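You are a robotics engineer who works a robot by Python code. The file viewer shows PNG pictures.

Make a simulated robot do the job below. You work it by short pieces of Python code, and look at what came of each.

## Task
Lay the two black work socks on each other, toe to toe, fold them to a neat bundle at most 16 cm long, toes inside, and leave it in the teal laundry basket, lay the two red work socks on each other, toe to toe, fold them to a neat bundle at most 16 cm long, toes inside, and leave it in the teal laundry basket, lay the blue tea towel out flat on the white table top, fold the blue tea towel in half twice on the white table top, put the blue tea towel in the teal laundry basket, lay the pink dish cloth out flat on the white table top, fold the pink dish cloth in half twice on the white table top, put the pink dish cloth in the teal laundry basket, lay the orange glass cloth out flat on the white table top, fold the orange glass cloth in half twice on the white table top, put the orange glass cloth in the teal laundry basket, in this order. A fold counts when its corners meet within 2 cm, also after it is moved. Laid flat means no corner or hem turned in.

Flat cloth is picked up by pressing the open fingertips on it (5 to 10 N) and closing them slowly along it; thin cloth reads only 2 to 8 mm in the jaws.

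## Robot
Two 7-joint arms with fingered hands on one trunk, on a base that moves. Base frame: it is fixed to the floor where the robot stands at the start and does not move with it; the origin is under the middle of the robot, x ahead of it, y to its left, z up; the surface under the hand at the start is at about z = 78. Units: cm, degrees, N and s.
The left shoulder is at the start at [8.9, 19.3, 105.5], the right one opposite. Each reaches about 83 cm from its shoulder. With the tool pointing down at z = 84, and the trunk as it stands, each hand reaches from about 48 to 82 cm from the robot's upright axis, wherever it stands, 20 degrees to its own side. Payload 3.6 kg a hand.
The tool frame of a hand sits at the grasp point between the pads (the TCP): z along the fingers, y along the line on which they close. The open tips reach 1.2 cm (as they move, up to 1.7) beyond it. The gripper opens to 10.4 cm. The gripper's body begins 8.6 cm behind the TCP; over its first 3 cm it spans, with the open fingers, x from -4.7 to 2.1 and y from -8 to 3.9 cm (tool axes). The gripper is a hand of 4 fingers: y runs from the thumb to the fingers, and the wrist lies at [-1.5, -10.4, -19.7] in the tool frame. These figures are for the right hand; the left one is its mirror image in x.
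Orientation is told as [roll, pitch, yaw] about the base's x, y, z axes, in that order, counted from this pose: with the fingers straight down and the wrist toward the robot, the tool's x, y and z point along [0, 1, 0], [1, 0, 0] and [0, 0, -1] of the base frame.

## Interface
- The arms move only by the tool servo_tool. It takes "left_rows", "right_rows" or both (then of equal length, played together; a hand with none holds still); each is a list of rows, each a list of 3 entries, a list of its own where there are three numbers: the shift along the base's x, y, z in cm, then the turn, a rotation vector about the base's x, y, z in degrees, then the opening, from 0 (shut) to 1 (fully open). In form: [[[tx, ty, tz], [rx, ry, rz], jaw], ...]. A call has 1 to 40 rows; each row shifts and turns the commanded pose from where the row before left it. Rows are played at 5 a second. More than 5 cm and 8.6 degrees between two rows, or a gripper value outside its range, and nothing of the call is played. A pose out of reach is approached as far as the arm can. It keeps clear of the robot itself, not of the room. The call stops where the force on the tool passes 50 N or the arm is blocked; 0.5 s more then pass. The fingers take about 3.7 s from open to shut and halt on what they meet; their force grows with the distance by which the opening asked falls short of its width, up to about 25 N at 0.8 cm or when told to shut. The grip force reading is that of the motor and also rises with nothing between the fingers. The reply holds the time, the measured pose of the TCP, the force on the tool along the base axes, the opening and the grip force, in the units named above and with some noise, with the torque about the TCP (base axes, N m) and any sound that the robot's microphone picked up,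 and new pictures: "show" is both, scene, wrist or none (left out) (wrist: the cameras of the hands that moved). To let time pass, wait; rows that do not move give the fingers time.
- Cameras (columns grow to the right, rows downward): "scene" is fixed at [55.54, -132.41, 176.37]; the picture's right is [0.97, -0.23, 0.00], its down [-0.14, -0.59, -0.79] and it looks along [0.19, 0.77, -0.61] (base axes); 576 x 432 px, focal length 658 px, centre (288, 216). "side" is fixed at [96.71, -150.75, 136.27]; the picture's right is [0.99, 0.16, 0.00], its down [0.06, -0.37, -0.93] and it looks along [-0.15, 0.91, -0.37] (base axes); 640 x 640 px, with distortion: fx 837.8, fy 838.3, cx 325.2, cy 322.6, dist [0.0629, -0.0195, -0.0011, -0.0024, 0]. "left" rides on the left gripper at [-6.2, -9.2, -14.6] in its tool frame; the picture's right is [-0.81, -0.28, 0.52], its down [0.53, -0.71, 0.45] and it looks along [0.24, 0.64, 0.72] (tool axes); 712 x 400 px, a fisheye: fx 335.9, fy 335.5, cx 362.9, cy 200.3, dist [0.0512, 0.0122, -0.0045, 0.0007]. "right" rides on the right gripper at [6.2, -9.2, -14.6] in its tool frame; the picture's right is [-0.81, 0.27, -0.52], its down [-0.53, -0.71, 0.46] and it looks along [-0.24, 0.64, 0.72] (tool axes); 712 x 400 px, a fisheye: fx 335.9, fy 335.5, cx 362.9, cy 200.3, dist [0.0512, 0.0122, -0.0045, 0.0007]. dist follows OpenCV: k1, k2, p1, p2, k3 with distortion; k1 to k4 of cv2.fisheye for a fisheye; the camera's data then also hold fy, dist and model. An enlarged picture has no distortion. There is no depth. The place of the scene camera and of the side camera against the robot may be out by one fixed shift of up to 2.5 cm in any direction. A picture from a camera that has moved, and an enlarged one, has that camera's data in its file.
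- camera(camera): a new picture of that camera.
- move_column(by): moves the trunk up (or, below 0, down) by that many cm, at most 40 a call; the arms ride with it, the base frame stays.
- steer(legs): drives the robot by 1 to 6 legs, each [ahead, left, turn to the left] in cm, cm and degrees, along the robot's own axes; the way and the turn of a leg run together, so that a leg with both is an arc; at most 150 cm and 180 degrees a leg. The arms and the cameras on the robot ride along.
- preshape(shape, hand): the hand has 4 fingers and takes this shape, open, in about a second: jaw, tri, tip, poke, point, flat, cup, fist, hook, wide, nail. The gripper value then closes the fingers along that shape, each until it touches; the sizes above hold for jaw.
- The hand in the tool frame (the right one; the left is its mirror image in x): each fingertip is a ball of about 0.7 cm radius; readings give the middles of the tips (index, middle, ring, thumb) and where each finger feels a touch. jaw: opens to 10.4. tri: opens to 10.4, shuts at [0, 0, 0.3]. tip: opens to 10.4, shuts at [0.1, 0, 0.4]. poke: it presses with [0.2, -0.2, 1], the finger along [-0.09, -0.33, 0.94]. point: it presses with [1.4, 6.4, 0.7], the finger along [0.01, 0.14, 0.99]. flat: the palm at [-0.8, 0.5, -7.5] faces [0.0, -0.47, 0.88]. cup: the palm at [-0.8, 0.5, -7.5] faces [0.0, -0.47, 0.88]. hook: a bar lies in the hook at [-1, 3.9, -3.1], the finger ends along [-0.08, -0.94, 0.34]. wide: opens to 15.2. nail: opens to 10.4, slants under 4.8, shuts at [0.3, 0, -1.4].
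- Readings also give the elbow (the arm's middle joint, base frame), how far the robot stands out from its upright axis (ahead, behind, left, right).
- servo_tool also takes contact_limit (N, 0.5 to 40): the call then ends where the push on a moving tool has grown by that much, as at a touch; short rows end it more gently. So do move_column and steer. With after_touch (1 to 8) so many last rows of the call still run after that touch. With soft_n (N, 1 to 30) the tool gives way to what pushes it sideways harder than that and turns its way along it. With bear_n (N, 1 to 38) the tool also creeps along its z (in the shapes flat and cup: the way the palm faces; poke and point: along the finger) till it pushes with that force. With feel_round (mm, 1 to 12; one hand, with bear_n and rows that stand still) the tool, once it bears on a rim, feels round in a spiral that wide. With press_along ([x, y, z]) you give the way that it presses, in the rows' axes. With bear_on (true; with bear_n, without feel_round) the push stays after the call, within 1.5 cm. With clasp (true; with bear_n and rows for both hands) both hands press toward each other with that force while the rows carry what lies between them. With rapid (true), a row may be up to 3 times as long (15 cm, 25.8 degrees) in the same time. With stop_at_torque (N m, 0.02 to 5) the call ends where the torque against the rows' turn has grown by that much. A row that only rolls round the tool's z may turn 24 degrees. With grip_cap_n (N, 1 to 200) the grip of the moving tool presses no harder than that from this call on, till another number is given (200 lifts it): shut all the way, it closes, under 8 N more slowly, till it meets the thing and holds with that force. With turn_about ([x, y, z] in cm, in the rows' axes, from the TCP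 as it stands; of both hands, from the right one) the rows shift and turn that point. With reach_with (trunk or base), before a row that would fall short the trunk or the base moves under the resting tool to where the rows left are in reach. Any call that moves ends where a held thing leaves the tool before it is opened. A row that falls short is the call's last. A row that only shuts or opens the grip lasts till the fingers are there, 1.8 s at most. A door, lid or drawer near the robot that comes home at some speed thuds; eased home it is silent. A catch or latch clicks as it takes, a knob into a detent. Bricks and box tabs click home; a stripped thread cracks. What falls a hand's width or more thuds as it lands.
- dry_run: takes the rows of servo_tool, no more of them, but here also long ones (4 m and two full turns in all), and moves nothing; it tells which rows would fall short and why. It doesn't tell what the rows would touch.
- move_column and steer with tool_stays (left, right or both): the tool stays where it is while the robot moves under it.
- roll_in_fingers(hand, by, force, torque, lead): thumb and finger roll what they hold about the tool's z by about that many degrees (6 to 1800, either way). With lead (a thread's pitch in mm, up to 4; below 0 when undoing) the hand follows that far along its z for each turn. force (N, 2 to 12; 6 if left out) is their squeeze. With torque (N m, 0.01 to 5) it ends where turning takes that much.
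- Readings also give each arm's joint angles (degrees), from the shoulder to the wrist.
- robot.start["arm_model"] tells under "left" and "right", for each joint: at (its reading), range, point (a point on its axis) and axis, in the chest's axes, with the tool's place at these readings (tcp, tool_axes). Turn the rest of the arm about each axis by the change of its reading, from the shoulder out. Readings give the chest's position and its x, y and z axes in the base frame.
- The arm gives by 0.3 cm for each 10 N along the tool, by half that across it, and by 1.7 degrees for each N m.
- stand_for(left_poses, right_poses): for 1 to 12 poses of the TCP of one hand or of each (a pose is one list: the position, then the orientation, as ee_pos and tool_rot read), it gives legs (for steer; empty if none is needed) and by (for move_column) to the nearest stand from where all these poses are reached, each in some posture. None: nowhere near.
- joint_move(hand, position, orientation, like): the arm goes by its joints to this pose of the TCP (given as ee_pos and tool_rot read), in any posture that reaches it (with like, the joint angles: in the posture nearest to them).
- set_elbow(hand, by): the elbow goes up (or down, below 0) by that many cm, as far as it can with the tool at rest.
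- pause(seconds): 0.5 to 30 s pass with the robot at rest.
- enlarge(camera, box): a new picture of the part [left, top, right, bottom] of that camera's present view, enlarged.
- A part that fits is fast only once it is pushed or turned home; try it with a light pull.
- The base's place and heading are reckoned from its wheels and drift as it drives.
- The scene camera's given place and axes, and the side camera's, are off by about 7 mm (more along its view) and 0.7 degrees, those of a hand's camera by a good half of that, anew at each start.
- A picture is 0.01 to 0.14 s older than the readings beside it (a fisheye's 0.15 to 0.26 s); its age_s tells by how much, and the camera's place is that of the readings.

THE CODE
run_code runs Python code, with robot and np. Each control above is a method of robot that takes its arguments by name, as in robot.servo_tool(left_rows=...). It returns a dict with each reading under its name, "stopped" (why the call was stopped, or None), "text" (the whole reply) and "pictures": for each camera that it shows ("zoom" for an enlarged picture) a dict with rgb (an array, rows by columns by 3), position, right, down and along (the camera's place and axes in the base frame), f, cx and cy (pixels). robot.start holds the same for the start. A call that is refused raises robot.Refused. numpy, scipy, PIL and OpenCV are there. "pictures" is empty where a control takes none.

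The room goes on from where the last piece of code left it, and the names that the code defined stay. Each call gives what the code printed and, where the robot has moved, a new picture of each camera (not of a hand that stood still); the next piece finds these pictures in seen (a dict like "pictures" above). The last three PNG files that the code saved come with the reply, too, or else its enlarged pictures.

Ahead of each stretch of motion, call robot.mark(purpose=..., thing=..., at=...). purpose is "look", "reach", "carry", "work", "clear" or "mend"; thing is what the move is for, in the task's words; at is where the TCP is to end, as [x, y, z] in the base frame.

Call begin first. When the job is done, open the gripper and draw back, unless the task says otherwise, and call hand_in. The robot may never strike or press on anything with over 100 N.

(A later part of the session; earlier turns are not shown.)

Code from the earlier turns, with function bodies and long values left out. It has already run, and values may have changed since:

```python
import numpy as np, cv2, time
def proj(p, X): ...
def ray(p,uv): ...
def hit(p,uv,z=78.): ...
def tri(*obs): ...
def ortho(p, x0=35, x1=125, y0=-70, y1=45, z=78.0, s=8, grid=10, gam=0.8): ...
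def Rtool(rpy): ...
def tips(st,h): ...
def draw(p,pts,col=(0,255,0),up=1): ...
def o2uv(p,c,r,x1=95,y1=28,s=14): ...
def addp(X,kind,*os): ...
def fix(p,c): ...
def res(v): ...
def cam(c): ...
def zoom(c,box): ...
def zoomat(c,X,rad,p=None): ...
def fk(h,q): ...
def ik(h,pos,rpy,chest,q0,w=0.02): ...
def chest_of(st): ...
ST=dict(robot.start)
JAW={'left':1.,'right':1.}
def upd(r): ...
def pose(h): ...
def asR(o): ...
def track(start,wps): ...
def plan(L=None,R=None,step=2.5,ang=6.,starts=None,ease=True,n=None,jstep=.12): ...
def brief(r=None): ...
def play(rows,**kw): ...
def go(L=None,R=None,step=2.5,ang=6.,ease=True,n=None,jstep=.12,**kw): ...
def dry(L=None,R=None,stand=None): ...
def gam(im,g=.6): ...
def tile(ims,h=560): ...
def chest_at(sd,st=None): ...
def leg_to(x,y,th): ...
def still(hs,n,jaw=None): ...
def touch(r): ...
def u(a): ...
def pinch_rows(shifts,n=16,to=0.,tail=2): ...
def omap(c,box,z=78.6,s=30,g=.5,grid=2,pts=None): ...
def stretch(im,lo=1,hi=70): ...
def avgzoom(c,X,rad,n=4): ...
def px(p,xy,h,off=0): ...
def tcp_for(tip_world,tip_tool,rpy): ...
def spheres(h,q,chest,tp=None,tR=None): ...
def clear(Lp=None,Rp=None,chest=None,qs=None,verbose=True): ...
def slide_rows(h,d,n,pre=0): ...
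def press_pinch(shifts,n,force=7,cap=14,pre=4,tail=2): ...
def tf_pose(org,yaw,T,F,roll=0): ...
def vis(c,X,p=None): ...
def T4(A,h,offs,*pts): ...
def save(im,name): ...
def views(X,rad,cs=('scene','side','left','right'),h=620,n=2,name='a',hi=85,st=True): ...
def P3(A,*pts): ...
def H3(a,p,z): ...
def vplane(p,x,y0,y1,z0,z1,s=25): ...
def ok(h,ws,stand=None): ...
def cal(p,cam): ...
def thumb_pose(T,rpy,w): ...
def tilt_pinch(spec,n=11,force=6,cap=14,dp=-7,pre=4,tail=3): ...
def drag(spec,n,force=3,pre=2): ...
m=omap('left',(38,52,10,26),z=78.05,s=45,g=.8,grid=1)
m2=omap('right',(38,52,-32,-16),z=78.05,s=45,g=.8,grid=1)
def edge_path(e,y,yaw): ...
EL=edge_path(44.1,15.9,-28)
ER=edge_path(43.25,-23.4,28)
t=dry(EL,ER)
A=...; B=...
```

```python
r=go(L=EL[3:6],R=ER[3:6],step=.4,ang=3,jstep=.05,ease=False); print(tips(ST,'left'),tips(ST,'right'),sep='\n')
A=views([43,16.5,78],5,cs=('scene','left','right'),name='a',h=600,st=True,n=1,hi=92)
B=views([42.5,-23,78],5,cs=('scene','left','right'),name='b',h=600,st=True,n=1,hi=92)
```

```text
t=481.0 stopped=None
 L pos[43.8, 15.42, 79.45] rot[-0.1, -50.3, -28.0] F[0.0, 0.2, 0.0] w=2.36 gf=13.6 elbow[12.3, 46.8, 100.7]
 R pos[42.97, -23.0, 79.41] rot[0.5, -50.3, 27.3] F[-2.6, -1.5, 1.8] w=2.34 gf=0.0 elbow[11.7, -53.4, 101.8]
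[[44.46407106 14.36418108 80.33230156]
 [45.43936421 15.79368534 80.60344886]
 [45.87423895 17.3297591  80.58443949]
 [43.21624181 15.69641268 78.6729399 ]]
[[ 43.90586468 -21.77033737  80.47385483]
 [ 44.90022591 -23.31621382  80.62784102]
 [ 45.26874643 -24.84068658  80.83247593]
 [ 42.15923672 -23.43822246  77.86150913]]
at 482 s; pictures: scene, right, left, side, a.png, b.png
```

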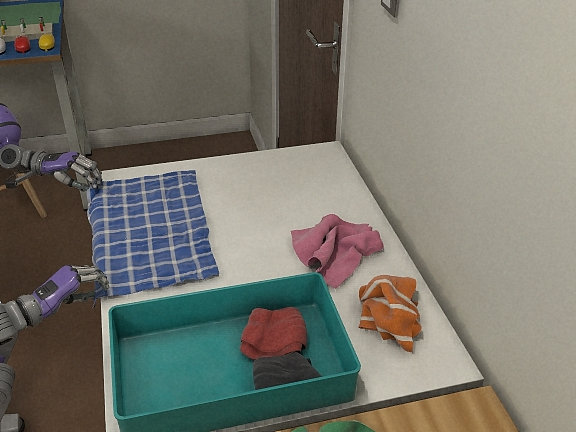

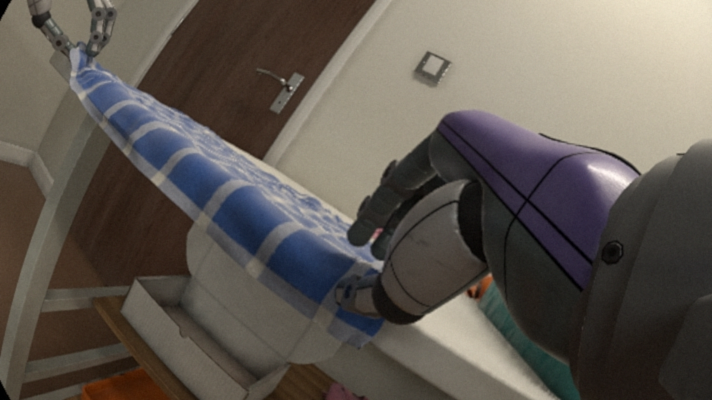

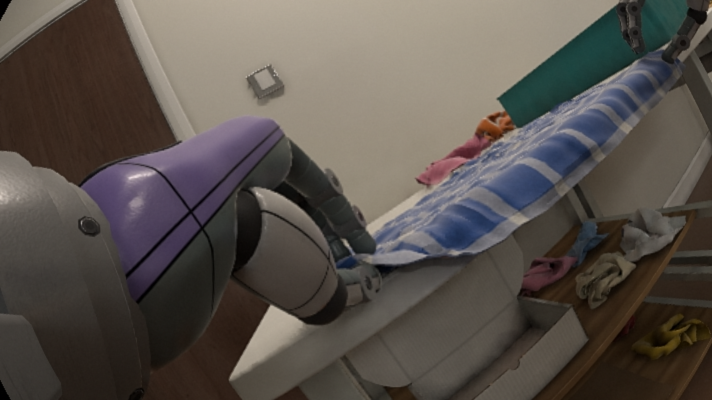

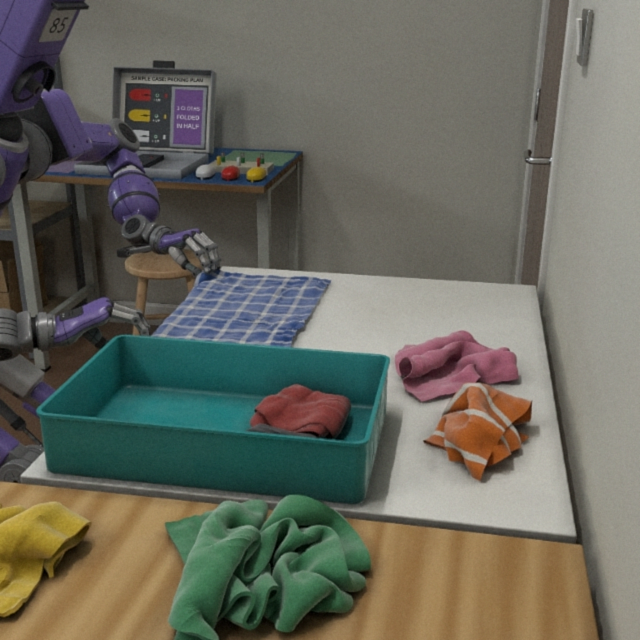

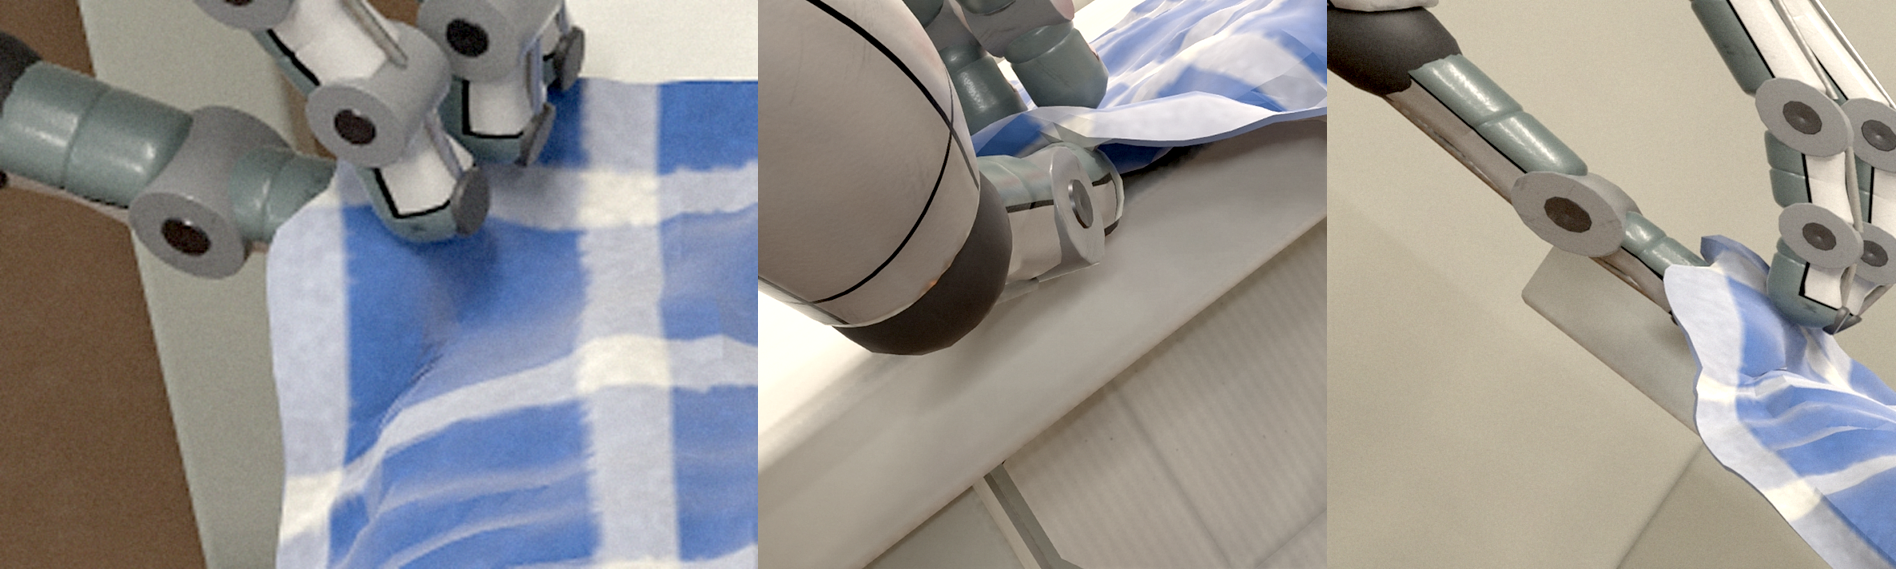

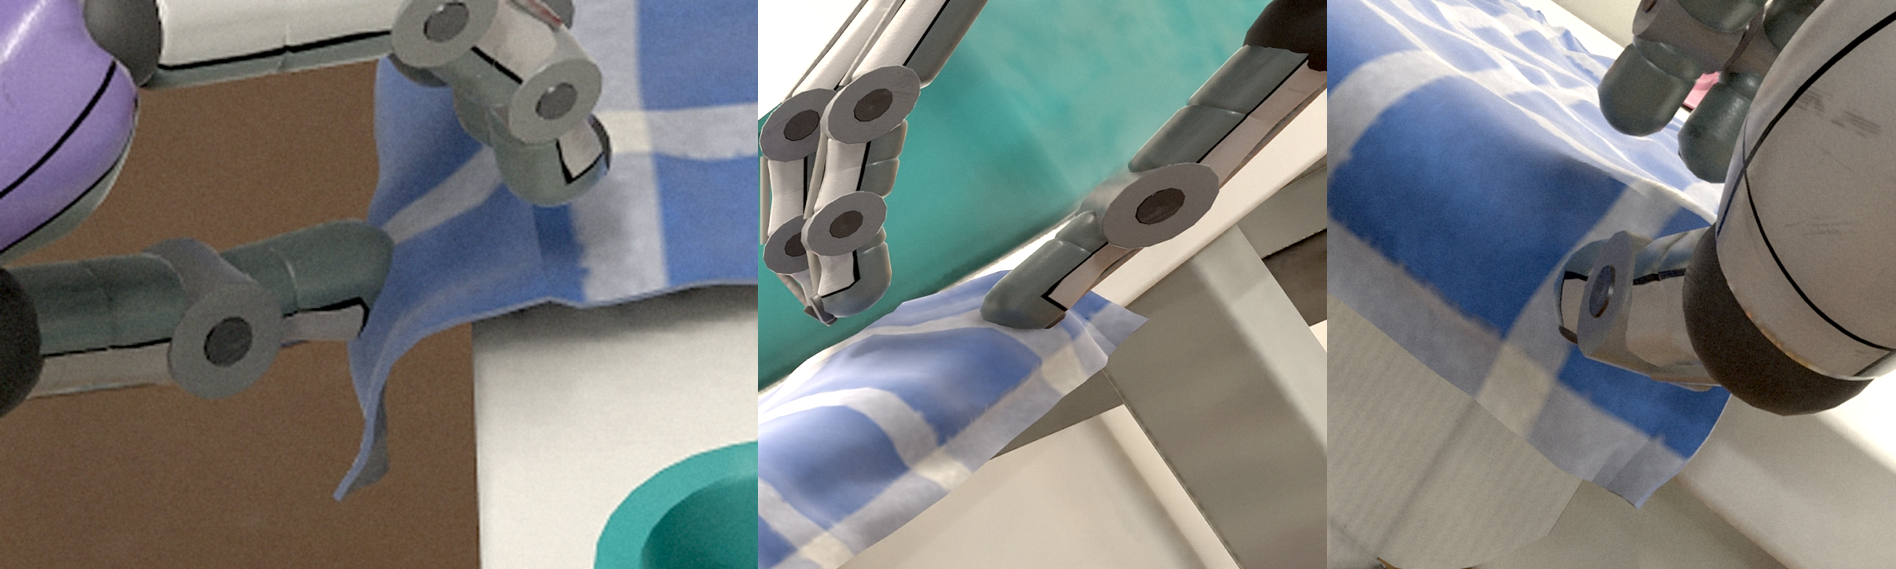

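```python
brief()
import inspect
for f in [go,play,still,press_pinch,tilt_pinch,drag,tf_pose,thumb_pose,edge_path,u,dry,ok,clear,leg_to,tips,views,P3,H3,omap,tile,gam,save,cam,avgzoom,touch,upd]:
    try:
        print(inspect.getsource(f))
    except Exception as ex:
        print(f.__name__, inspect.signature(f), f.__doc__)
print(EL); print(ER)
```

```text
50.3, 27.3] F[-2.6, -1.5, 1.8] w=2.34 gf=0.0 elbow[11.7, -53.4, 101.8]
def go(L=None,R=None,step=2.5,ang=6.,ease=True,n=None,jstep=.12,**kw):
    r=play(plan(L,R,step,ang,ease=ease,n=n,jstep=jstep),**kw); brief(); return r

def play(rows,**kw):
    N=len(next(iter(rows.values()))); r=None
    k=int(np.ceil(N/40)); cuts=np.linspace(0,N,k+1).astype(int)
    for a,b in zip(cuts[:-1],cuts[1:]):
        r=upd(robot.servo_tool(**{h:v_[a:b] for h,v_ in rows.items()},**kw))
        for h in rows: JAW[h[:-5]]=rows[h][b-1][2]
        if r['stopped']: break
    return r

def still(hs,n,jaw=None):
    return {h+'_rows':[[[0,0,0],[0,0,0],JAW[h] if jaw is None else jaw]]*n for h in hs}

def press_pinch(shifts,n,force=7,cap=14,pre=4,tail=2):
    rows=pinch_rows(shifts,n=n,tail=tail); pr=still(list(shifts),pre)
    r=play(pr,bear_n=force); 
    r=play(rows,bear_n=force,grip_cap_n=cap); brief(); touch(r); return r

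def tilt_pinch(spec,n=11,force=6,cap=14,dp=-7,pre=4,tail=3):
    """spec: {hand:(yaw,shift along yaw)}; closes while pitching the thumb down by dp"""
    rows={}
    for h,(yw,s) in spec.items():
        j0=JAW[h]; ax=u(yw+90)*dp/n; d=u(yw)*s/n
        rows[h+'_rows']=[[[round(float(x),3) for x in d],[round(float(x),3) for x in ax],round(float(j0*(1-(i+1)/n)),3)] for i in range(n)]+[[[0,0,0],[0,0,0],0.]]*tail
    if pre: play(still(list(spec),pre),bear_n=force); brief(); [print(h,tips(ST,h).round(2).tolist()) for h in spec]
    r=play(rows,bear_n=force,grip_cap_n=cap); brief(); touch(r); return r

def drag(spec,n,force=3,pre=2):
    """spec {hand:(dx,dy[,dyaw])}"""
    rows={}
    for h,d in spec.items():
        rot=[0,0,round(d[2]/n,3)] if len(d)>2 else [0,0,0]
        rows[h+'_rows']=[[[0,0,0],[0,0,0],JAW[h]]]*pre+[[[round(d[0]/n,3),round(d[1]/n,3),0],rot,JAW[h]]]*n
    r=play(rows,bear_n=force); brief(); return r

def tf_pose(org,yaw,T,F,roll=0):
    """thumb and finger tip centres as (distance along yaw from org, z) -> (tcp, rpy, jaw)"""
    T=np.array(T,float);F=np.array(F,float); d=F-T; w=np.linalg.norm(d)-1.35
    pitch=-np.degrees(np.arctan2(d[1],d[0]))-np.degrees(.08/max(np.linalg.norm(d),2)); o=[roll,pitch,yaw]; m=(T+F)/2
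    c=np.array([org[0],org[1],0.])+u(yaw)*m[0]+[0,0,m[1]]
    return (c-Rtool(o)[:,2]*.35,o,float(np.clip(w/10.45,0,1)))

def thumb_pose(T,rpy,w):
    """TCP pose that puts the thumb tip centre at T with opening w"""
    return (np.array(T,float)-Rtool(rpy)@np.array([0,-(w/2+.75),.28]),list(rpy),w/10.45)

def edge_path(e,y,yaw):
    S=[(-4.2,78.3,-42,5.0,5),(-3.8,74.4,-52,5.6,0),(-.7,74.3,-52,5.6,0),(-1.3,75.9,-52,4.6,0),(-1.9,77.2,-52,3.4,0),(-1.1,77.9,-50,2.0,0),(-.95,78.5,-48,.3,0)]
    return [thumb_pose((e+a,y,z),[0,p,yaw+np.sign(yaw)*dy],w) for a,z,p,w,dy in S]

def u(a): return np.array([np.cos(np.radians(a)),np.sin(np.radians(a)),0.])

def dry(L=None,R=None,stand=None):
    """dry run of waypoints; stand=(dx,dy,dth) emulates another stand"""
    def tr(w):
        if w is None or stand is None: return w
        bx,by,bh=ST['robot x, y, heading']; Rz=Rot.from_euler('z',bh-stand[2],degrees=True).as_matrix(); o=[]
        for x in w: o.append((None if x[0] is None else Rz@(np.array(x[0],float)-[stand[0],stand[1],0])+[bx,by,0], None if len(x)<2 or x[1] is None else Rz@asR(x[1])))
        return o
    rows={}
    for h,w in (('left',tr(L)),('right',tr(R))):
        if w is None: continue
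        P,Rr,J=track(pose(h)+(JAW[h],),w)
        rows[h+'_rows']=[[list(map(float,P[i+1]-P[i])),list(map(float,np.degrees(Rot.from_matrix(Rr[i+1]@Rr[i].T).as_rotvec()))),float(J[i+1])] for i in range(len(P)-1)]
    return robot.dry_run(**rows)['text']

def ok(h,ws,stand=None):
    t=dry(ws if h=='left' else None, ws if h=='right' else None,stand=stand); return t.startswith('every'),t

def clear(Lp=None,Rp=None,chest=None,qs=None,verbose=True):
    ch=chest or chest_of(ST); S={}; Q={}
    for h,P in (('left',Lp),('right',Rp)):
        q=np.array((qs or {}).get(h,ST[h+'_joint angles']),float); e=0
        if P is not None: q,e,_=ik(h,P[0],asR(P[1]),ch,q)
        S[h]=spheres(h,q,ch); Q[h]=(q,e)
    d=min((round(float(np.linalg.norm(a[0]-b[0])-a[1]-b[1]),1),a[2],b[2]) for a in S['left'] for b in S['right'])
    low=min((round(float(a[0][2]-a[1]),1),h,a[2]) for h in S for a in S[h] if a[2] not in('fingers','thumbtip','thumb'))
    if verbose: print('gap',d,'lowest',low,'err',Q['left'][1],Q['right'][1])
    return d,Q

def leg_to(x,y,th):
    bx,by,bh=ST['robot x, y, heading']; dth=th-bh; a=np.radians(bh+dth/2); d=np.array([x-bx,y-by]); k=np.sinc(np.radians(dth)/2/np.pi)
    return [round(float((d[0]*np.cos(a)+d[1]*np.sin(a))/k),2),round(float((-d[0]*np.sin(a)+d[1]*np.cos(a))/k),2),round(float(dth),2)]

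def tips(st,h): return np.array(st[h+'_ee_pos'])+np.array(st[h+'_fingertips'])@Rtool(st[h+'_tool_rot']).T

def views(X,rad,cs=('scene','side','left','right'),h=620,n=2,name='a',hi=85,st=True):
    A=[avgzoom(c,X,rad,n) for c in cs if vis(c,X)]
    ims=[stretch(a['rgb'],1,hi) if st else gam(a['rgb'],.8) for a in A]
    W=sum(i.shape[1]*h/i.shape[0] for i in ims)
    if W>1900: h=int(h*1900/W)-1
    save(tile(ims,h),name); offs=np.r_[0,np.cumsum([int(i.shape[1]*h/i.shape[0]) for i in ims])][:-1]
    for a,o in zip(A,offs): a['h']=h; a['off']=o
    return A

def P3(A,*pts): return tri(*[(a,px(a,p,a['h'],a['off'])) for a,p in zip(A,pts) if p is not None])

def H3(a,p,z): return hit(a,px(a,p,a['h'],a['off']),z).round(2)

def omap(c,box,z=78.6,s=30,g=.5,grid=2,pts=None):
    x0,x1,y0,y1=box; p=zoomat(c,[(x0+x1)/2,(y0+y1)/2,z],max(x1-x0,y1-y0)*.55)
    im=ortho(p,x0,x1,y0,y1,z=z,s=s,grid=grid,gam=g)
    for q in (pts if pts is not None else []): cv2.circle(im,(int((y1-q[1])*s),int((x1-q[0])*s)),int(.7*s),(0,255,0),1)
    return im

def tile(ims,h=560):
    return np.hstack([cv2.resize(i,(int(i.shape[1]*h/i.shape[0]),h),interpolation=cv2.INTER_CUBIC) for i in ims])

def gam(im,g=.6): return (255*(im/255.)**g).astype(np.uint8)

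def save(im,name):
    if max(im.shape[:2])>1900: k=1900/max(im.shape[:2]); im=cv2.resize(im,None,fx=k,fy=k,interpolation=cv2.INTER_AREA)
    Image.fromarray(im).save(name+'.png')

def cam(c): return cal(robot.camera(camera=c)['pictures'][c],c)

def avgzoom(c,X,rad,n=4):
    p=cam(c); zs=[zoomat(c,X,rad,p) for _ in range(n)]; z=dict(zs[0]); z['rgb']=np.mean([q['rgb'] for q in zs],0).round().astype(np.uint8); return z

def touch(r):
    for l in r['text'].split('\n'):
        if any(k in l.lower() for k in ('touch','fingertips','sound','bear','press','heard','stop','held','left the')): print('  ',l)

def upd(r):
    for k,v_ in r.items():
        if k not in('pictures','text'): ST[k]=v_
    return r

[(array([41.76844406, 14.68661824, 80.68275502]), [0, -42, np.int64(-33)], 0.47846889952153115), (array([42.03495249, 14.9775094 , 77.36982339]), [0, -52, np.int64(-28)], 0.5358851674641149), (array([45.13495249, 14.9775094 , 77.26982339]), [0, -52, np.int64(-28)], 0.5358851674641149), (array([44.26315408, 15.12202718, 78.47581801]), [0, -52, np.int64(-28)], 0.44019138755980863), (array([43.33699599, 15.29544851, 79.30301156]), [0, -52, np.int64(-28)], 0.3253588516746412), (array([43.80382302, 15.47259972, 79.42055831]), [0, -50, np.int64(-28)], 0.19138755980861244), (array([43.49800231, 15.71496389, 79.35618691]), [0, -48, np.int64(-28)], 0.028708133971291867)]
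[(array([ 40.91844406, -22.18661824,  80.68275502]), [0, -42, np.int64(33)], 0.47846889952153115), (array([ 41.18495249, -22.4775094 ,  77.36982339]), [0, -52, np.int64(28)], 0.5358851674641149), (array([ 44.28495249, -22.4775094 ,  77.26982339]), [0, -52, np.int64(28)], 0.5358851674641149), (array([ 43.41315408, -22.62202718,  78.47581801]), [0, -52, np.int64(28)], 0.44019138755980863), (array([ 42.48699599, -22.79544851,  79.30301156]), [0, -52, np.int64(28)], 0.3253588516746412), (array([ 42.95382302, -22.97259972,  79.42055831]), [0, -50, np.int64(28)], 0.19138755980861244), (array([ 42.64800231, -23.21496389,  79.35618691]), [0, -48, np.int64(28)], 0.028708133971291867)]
at 482 s; pictures: none, as the robot has not moved
```

```python
brief()
print(tips(ST,'left').round(2)); print(tips(ST,'right').round(2))
ims=[cam(c)['rgb'] for c in ('scene','side')]
save(tile(ims,640),'a')
ims=[cam(c)['rgb'] for c in ('left','right')]
save(tile(ims,500),'b')
A=views([43,-23,77],7,cs=('scene','side','right'),name='c')
```

```text
t=481.0 stopped=None
 L pos[43.8, 15.42, 79.45] rot[-0.1, -50.3, -28.0] F[0.0, 0.2, 0.0] w=2.36 gf=13.6 elbow[12.3, 46.8, 100.7]
 R pos[42.97, -23.0, 79.41] rot[0.5, -50.3, 27.3] F[-2.6, -1.5, 1.8] w=2.34 gf=0.0 elbow[11.7, -53.4, 101.8]
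[[44.46 14.36 80.33]
 [45.44 15.79 80.6 ]
 [45.87 17.33 80.58]
 [43.22 15.7  78.67]]
[[ 43.91 -21.77  80.47]
 [ 44.9  -23.32  80.63]
 [ 45.27 -24.84  80.83]
 [ 42.16 -23.44  77.86]]
at 482 s; pictures: a.png, b.png, c.png
```

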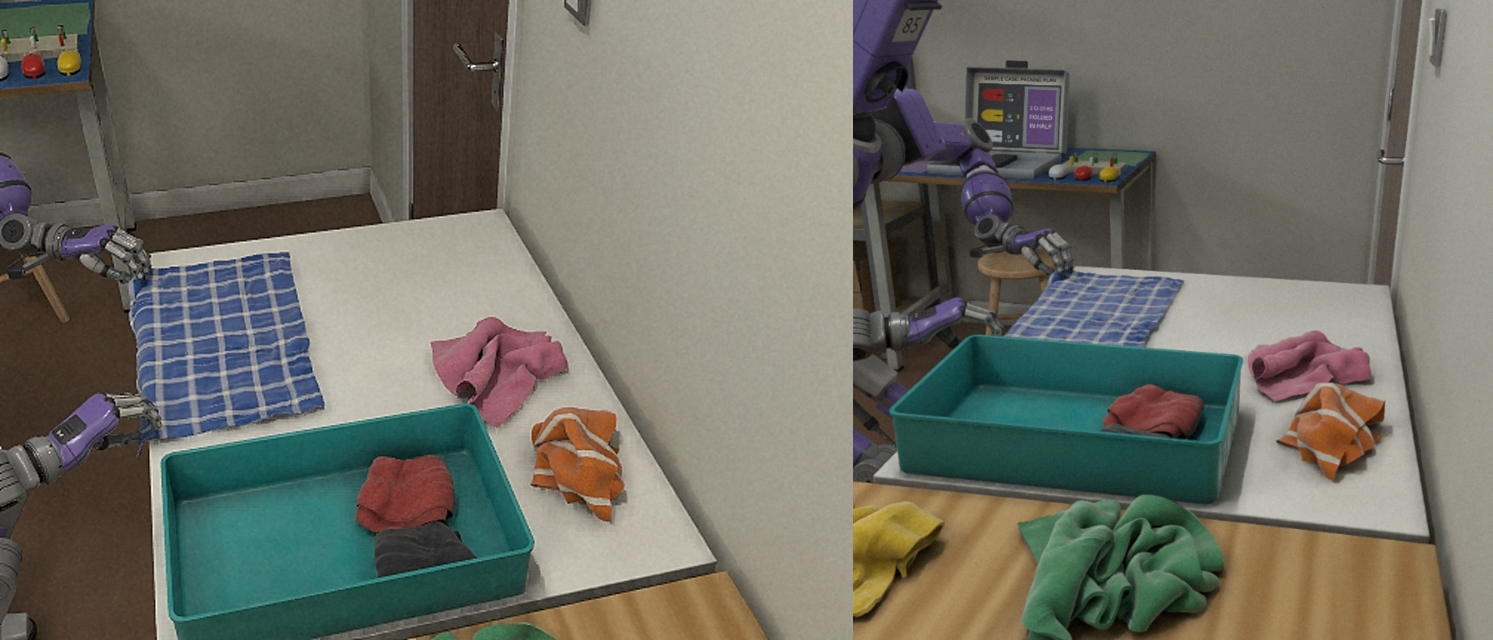

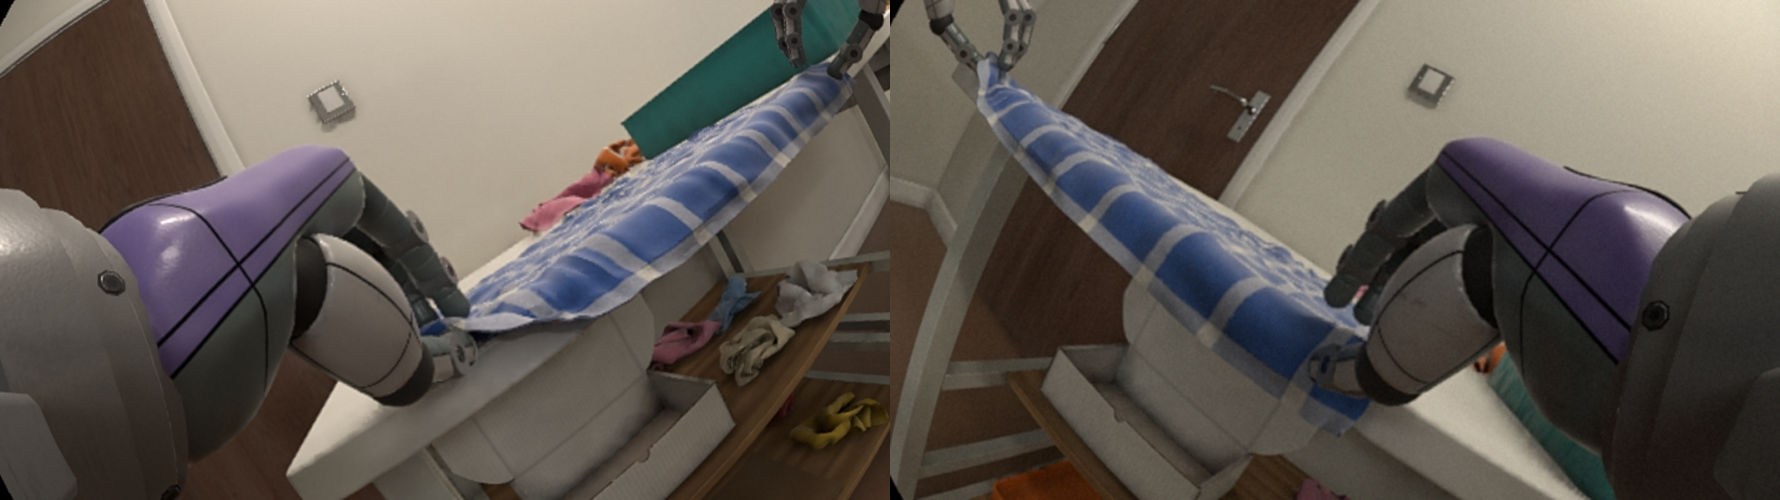

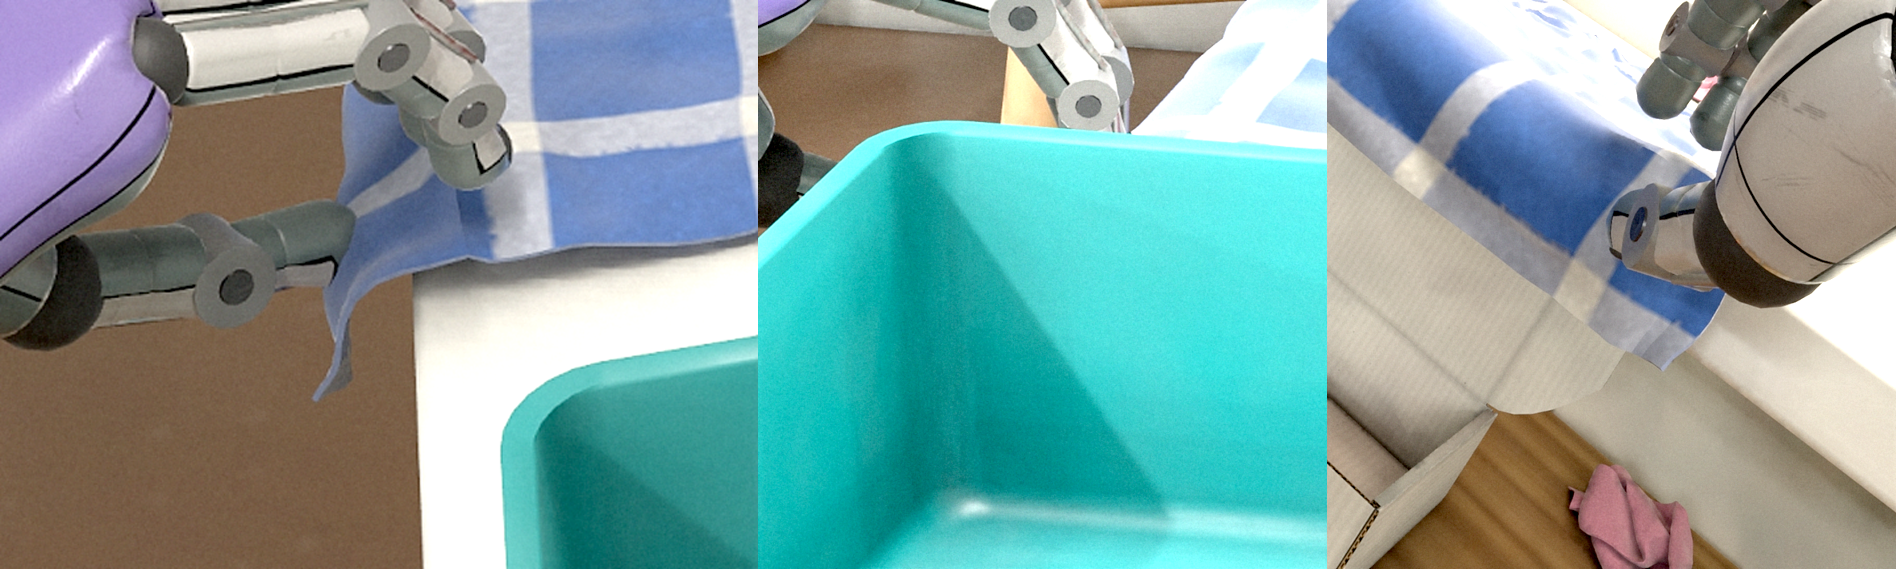

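```python
A=views([43.8,15.7,78.8],5,cs=('scene','left','right'),name='a',hi=95)
B=views([42.5,-24,76.5],5,cs=('scene','left','right'),name='b',hi=95)
print([a['off'] for a in A],A[0]['h'],[a['off'] for a in B],B[0]['h'])
print({k:v for k,v in ST.items() if 'touch' in k or 'finger' in k})
```

```text
[np.int64(0), np.int64(758), np.int64(1327)] 569 [np.int64(0), np.int64(758), np.int64(1327)] 569
{'left_finger_force': 13.6, 'left_fingertips': [[-0.62, 1.37, 0.27], [1.1, 1.7, 0.24], [2.66, 1.47, -0.01], [-0.03, -1.01, 0.0]], 'right_finger_force': 0.0, 'right_fingertips': [[0.66, 1.71, 0.4], [-1.17, 1.94, 0.42], [-2.69, 1.86, -0.01], [-0.02, -1.78, 0.28]], 'right_touch': [None, None, None, [0.35, -3.01, 1.17]], 'left_touch': [None, None, None, [-0.4, -1.84, 1.22]]}
at 482 s; pictures: a.png, b.png
```

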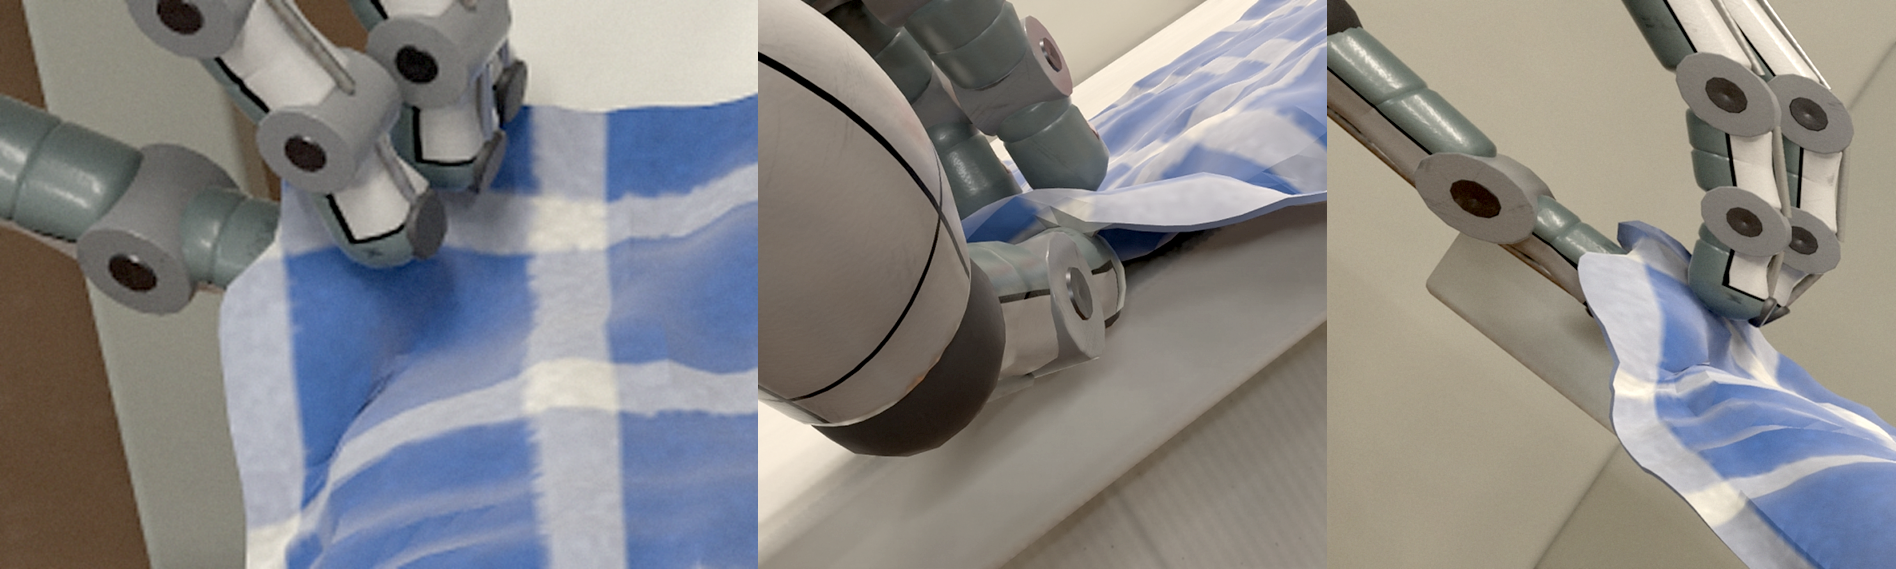

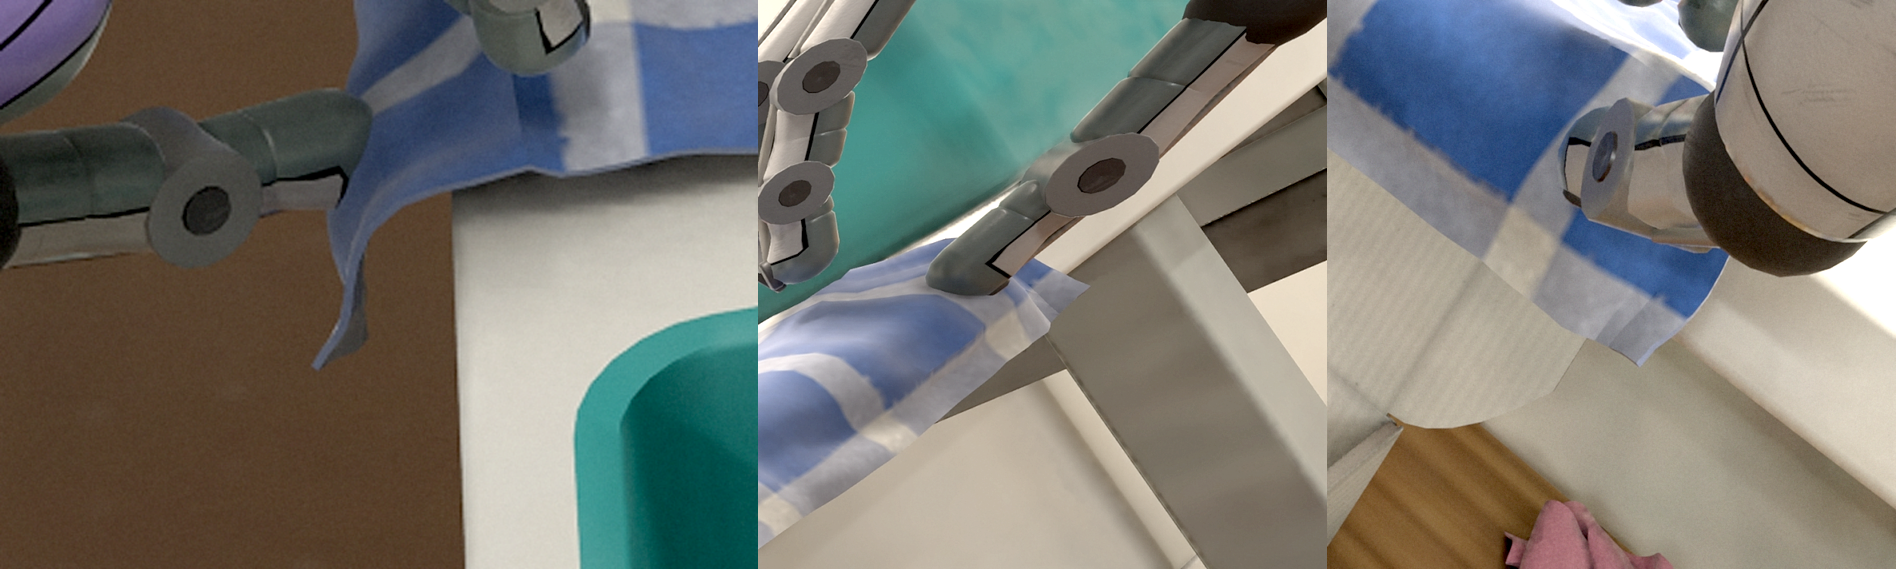

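```python
print(P3(B,(316,368),(1088,287),(1640,365)))
print(P3(B,None,(1088,287),(1640,365)))
print('hem a',P3(B,None,(1047,333),(1560,325)))
print('hem b',P3(B,None,(1010,365),(1490,270)))
print('hem c',P3(B,None,(880,455),(1330,150)))
print('table edge scene',H3(B[0],(455,250),78.05),H3(B[0],(462,560),78.05))
print('thumb tip',P3(B,(372,112),(928,280),None))
```

```text
(array([ 41.47, -25.06,  75.77]), [0.24, 0.09, 0.2])
(array([ 41.54, -25.24,  75.65]), [0.0, 0.0])
hem a (array([ 41.99, -23.91,  75.21]), [0.01, 0.01])
hem b (array([ 42.24, -22.5 ,  75.09]), [0.04, 0.04])
hem c (array([ 43.32, -18.79,  74.77]), [0.09, 0.09])
table edge scene [ 43.66 -25.34  78.05] [ 43.54 -31.12  78.05]
thumb tip (array([ 42.59, -22.4 ,  78.02]), [0.09, 0.09])
at 482 s; pictures: none, as the robot has not moved
```

```python
for p in [(1730,268),(1890,368)]: print('R top',H3(B[2],p,78.05))
for p in [(1700,340),(1890,470)]:
    o,d=ray(B[2],px(B[2],p,B[2]['h'],B[2]['off'])); print('R bot at x=43.25',(o+d*(43.25-o[0])/d[0]).round(2), (o+d*(43.5-o[0])/d[0]).round(2))
print(B[2]['position'],B[1]['position'])
C=views([43.3,-28,77],5,cs=('left','right'),name='a',st=False)
print([a['off'] for a in C],C[0]['h'])
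```

```text
R top [ 39.57 -25.55  78.05]
R top [ 40.26 -27.92  78.05]
R bot at x=43.25 [ 43.25 -25.81  75.93] [ 43.5  -25.82  75.85]
R bot at x=43.25 [ 43.25 -29.21  76.08] [ 43.5  -29.27  76.01]
[ 25.00042763 -25.28481384  81.65842134] [25.83651381 17.75944893 81.69813588]
[np.int64(0), np.int64(620)] 620
at 482 s; pictures: a.png
```

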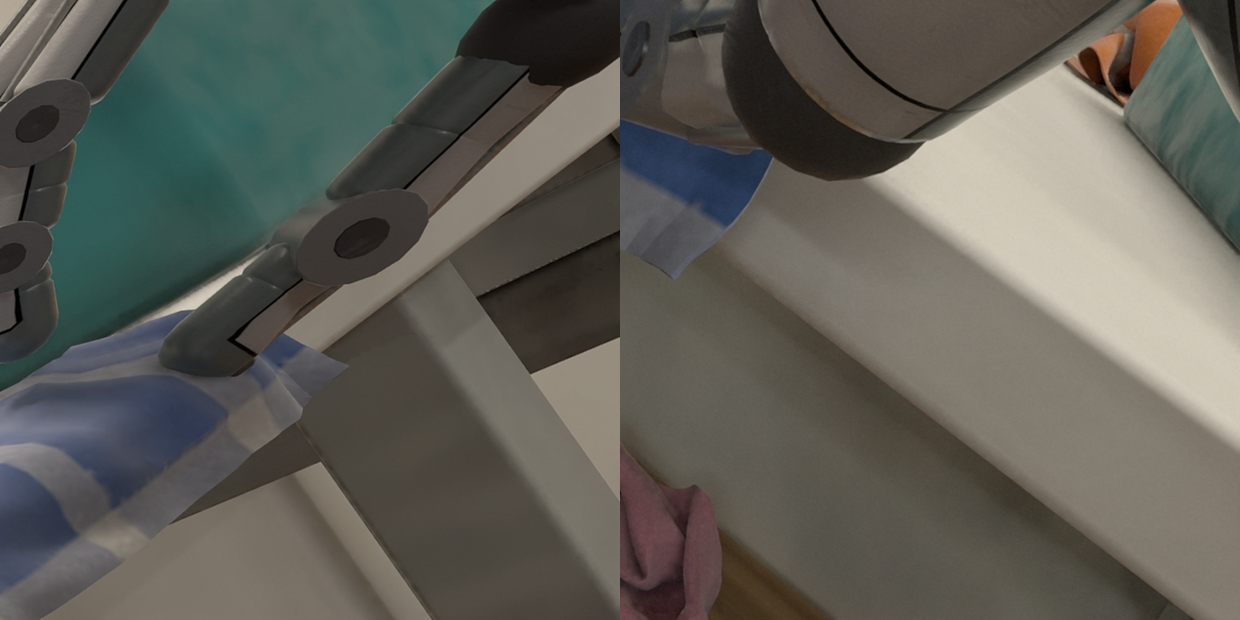

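```python
e=43.4;y=-23.3
S=[(-3.3,76.6,-52,4.4),(-3.3,73.9,-52,6.0),(.3,73.9,-52,6.0),(.2,74.9,-52,5.6),(-.5,75.15,-52,5.4),(-.97,75.9,-52,5.0),(-1.0,77.2,-52,4.0)]
W=[thumb_pose((e+a,y,z),[0,p,28],w) for a,z,p,w in S]
print(ok('right',W))
robot.mark(purpose='mend',thing='blue tea towel',at=[float(x) for x in W[-1][0]])
r=go(R=W,step=1.0,jstep=.06); touch(r)
print(tips(ST,'right').round(2))
B=views([42.5,-23.5,77.5],5,cs=('scene','left','right'),name='b',hi=95)
```

```text
(True, 'every row is in reach\nright fingertips at the last pose, as now bent (base frame): [[44.6, -21.4, 80.6], [45.4, -22.9, 80.6], [45.9, -24.4, 81.0], [42.9, -23.0, 77.9]]')
t=482.3 stopped=stopped in row 1 (left hand): the held thing left the tool; the commanded pose is now the measured one
 L pos[43.78, 15.42, 79.44] rot[-0.1, -50.3, -27.9] F[0.0, 0.3, -0.2] w=1.73 gf=0.2 elbow[12.3, 46.8, 100.7]
 R pos[42.75, -22.93, 79.43] rot[0.5, -50.3, 27.3] F[-2.5, -1.4, 1.7] w=2.2 gf=0.0 elbow[11.6, -53.5, 101.8]
   left_fingertips: [[-0.66, 1.66, 0.47], [1.09, 1.66, 0.4], [2.71, 1.7, -0.01], [0.09, -1.83, 0.37]]
   right_fingertips: [[0.68, 1.8, 0.34], [-1.06, 1.81, 0.41], [-2.71, 1.92, -0.03], [0.01, -1.88, 0.31]]
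   stopped in row 1 (left hand): the held thing left the tool; the commanded pose is now the measured one
[[ 43.69 -21.68  80.6 ]
 [ 44.55 -23.19  80.55]
 [ 45.08 -24.78  80.91]
 [ 41.89 -23.36  77.79]]
at 482 s; pictures: scene, left, side, b.png
```

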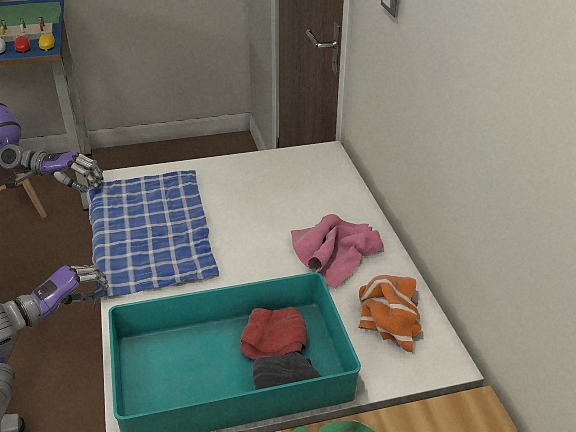

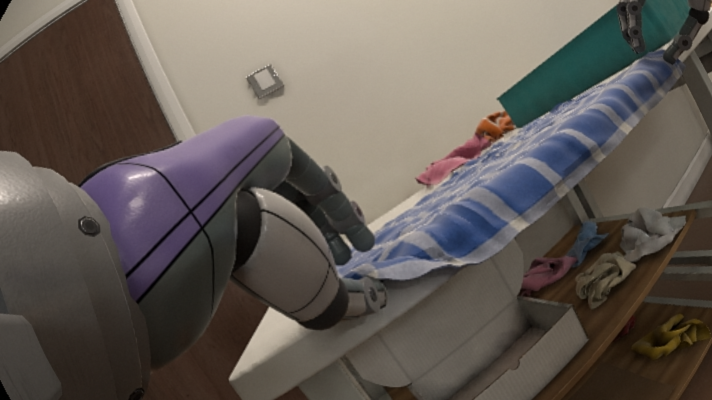

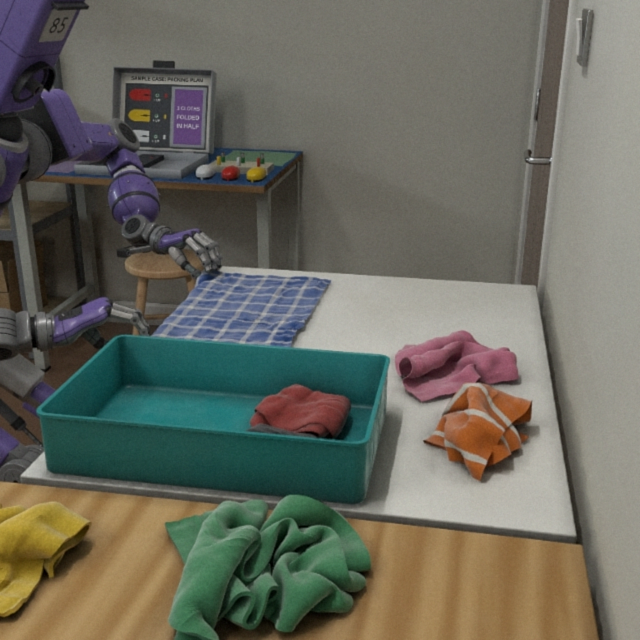

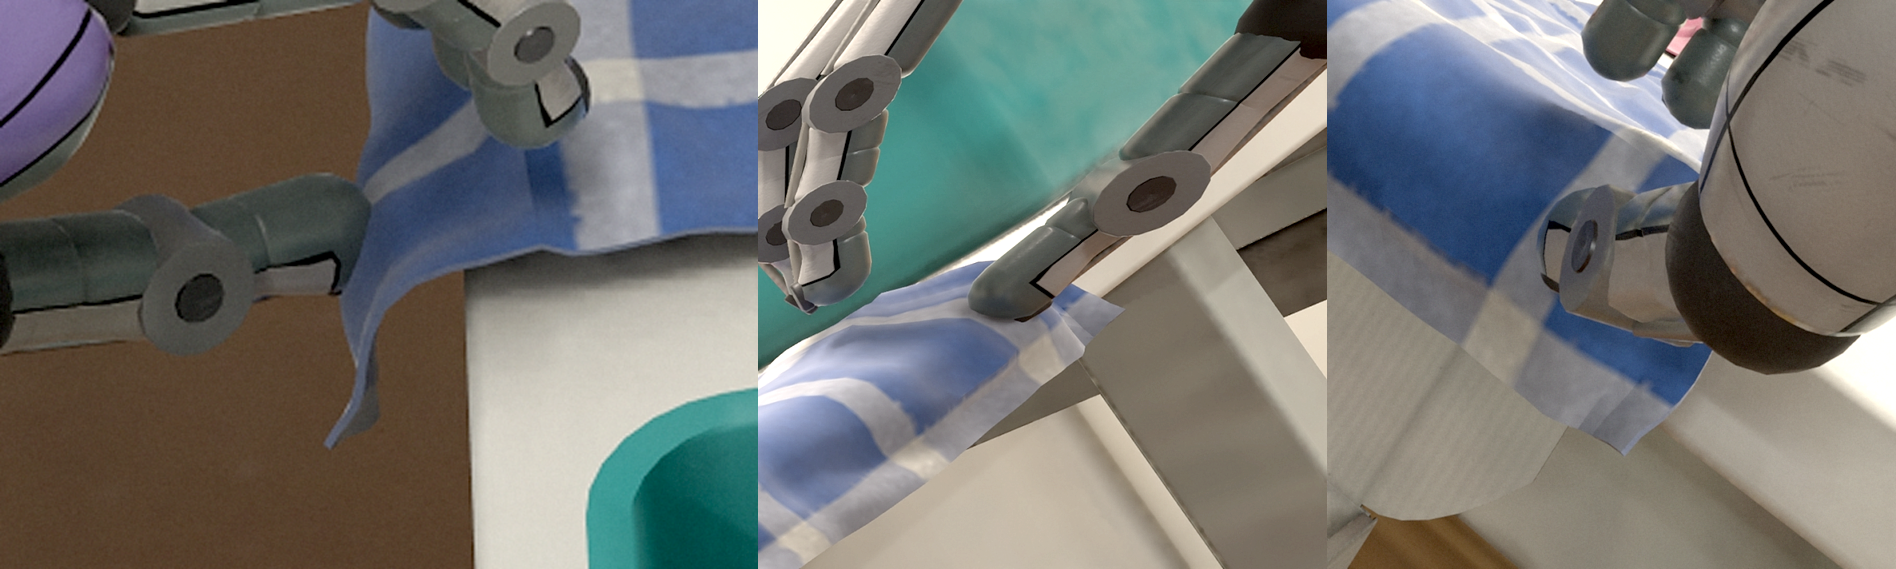

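```python
JAW['right']=0.2
print(JAW,tips(ST,'left').round(2))
A=views([43.3,15.9,78.6],5,cs=('scene','left','right'),name='a',hi=95)
```

```text
{'left': 0.191, 'right': 0.2} [[44.73 14.17 80.42]
 [45.5  15.74 80.46]
 [46.   17.31 80.75]
 [43.04 15.91 77.8 ]]
at 482 s; pictures: a.png
```

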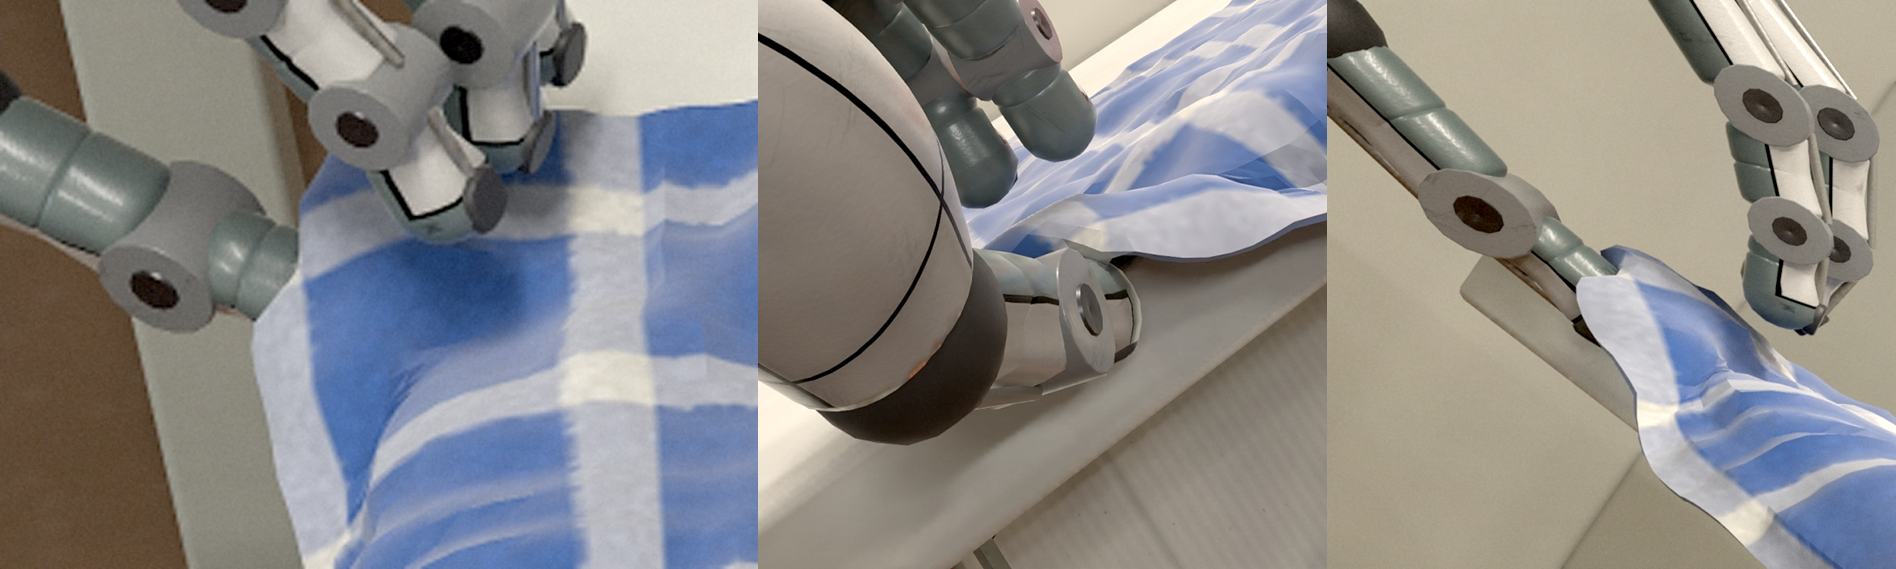

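```python
pl=ST['left_ee_pos']
WL=[(None,None,0.)]+[(None,None,0.)]*6
robot.mark(purpose='mend',thing='blue tea towel',at=[float(x) for x in W[-1][0]])
r=go(L=WL,R=W,step=1.0,jstep=.06,grip_cap_n=14); touch(r)
print(tips(ST,'right').round(2))
A=views([43.3,15.9,78.6],5,cs=('scene','left','right'),name='a',hi=95)
B=views([42.5,-23.5,77.5],5,cs=('scene','left','right'),name='b',hi=95)
```

```text
t=486.0 stopped=None
 L pos[43.79, 15.42, 79.44] rot[-0.1, -50.3, -27.9] F[0.0, 0.3, -0.1] w=0.0 gf=14.0 elbow[12.3, 46.8, 100.7]
 R pos[43.73, -22.56, 79.55] rot[0.2, -52.0, 27.8] F[-3.0, -1.5, 2.0] w=3.8 gf=0.0 elbow[12.2, -53.3, 101.1]
   left_fingertips: [[-0.12, 0.5, 0.45], [1.22, 0.49, 0.61], [2.79, -0.06, 0.11], [0.2, -0.85, 0.47]]
   right_fingertips: [[0.55, 2.69, 0.4], [-1.1, 2.75, 0.41], [-2.76, 2.66, 0.04], [0.01, -2.8, 0.31]]
[[ 45.22 -21.15  81.42]
 [ 46.03 -22.59  81.46]
 [ 46.5  -24.22  81.62]
 [ 42.42 -23.24  77.15]]
at 486 s; pictures: scene, right, left, side, a.png, b.png
```

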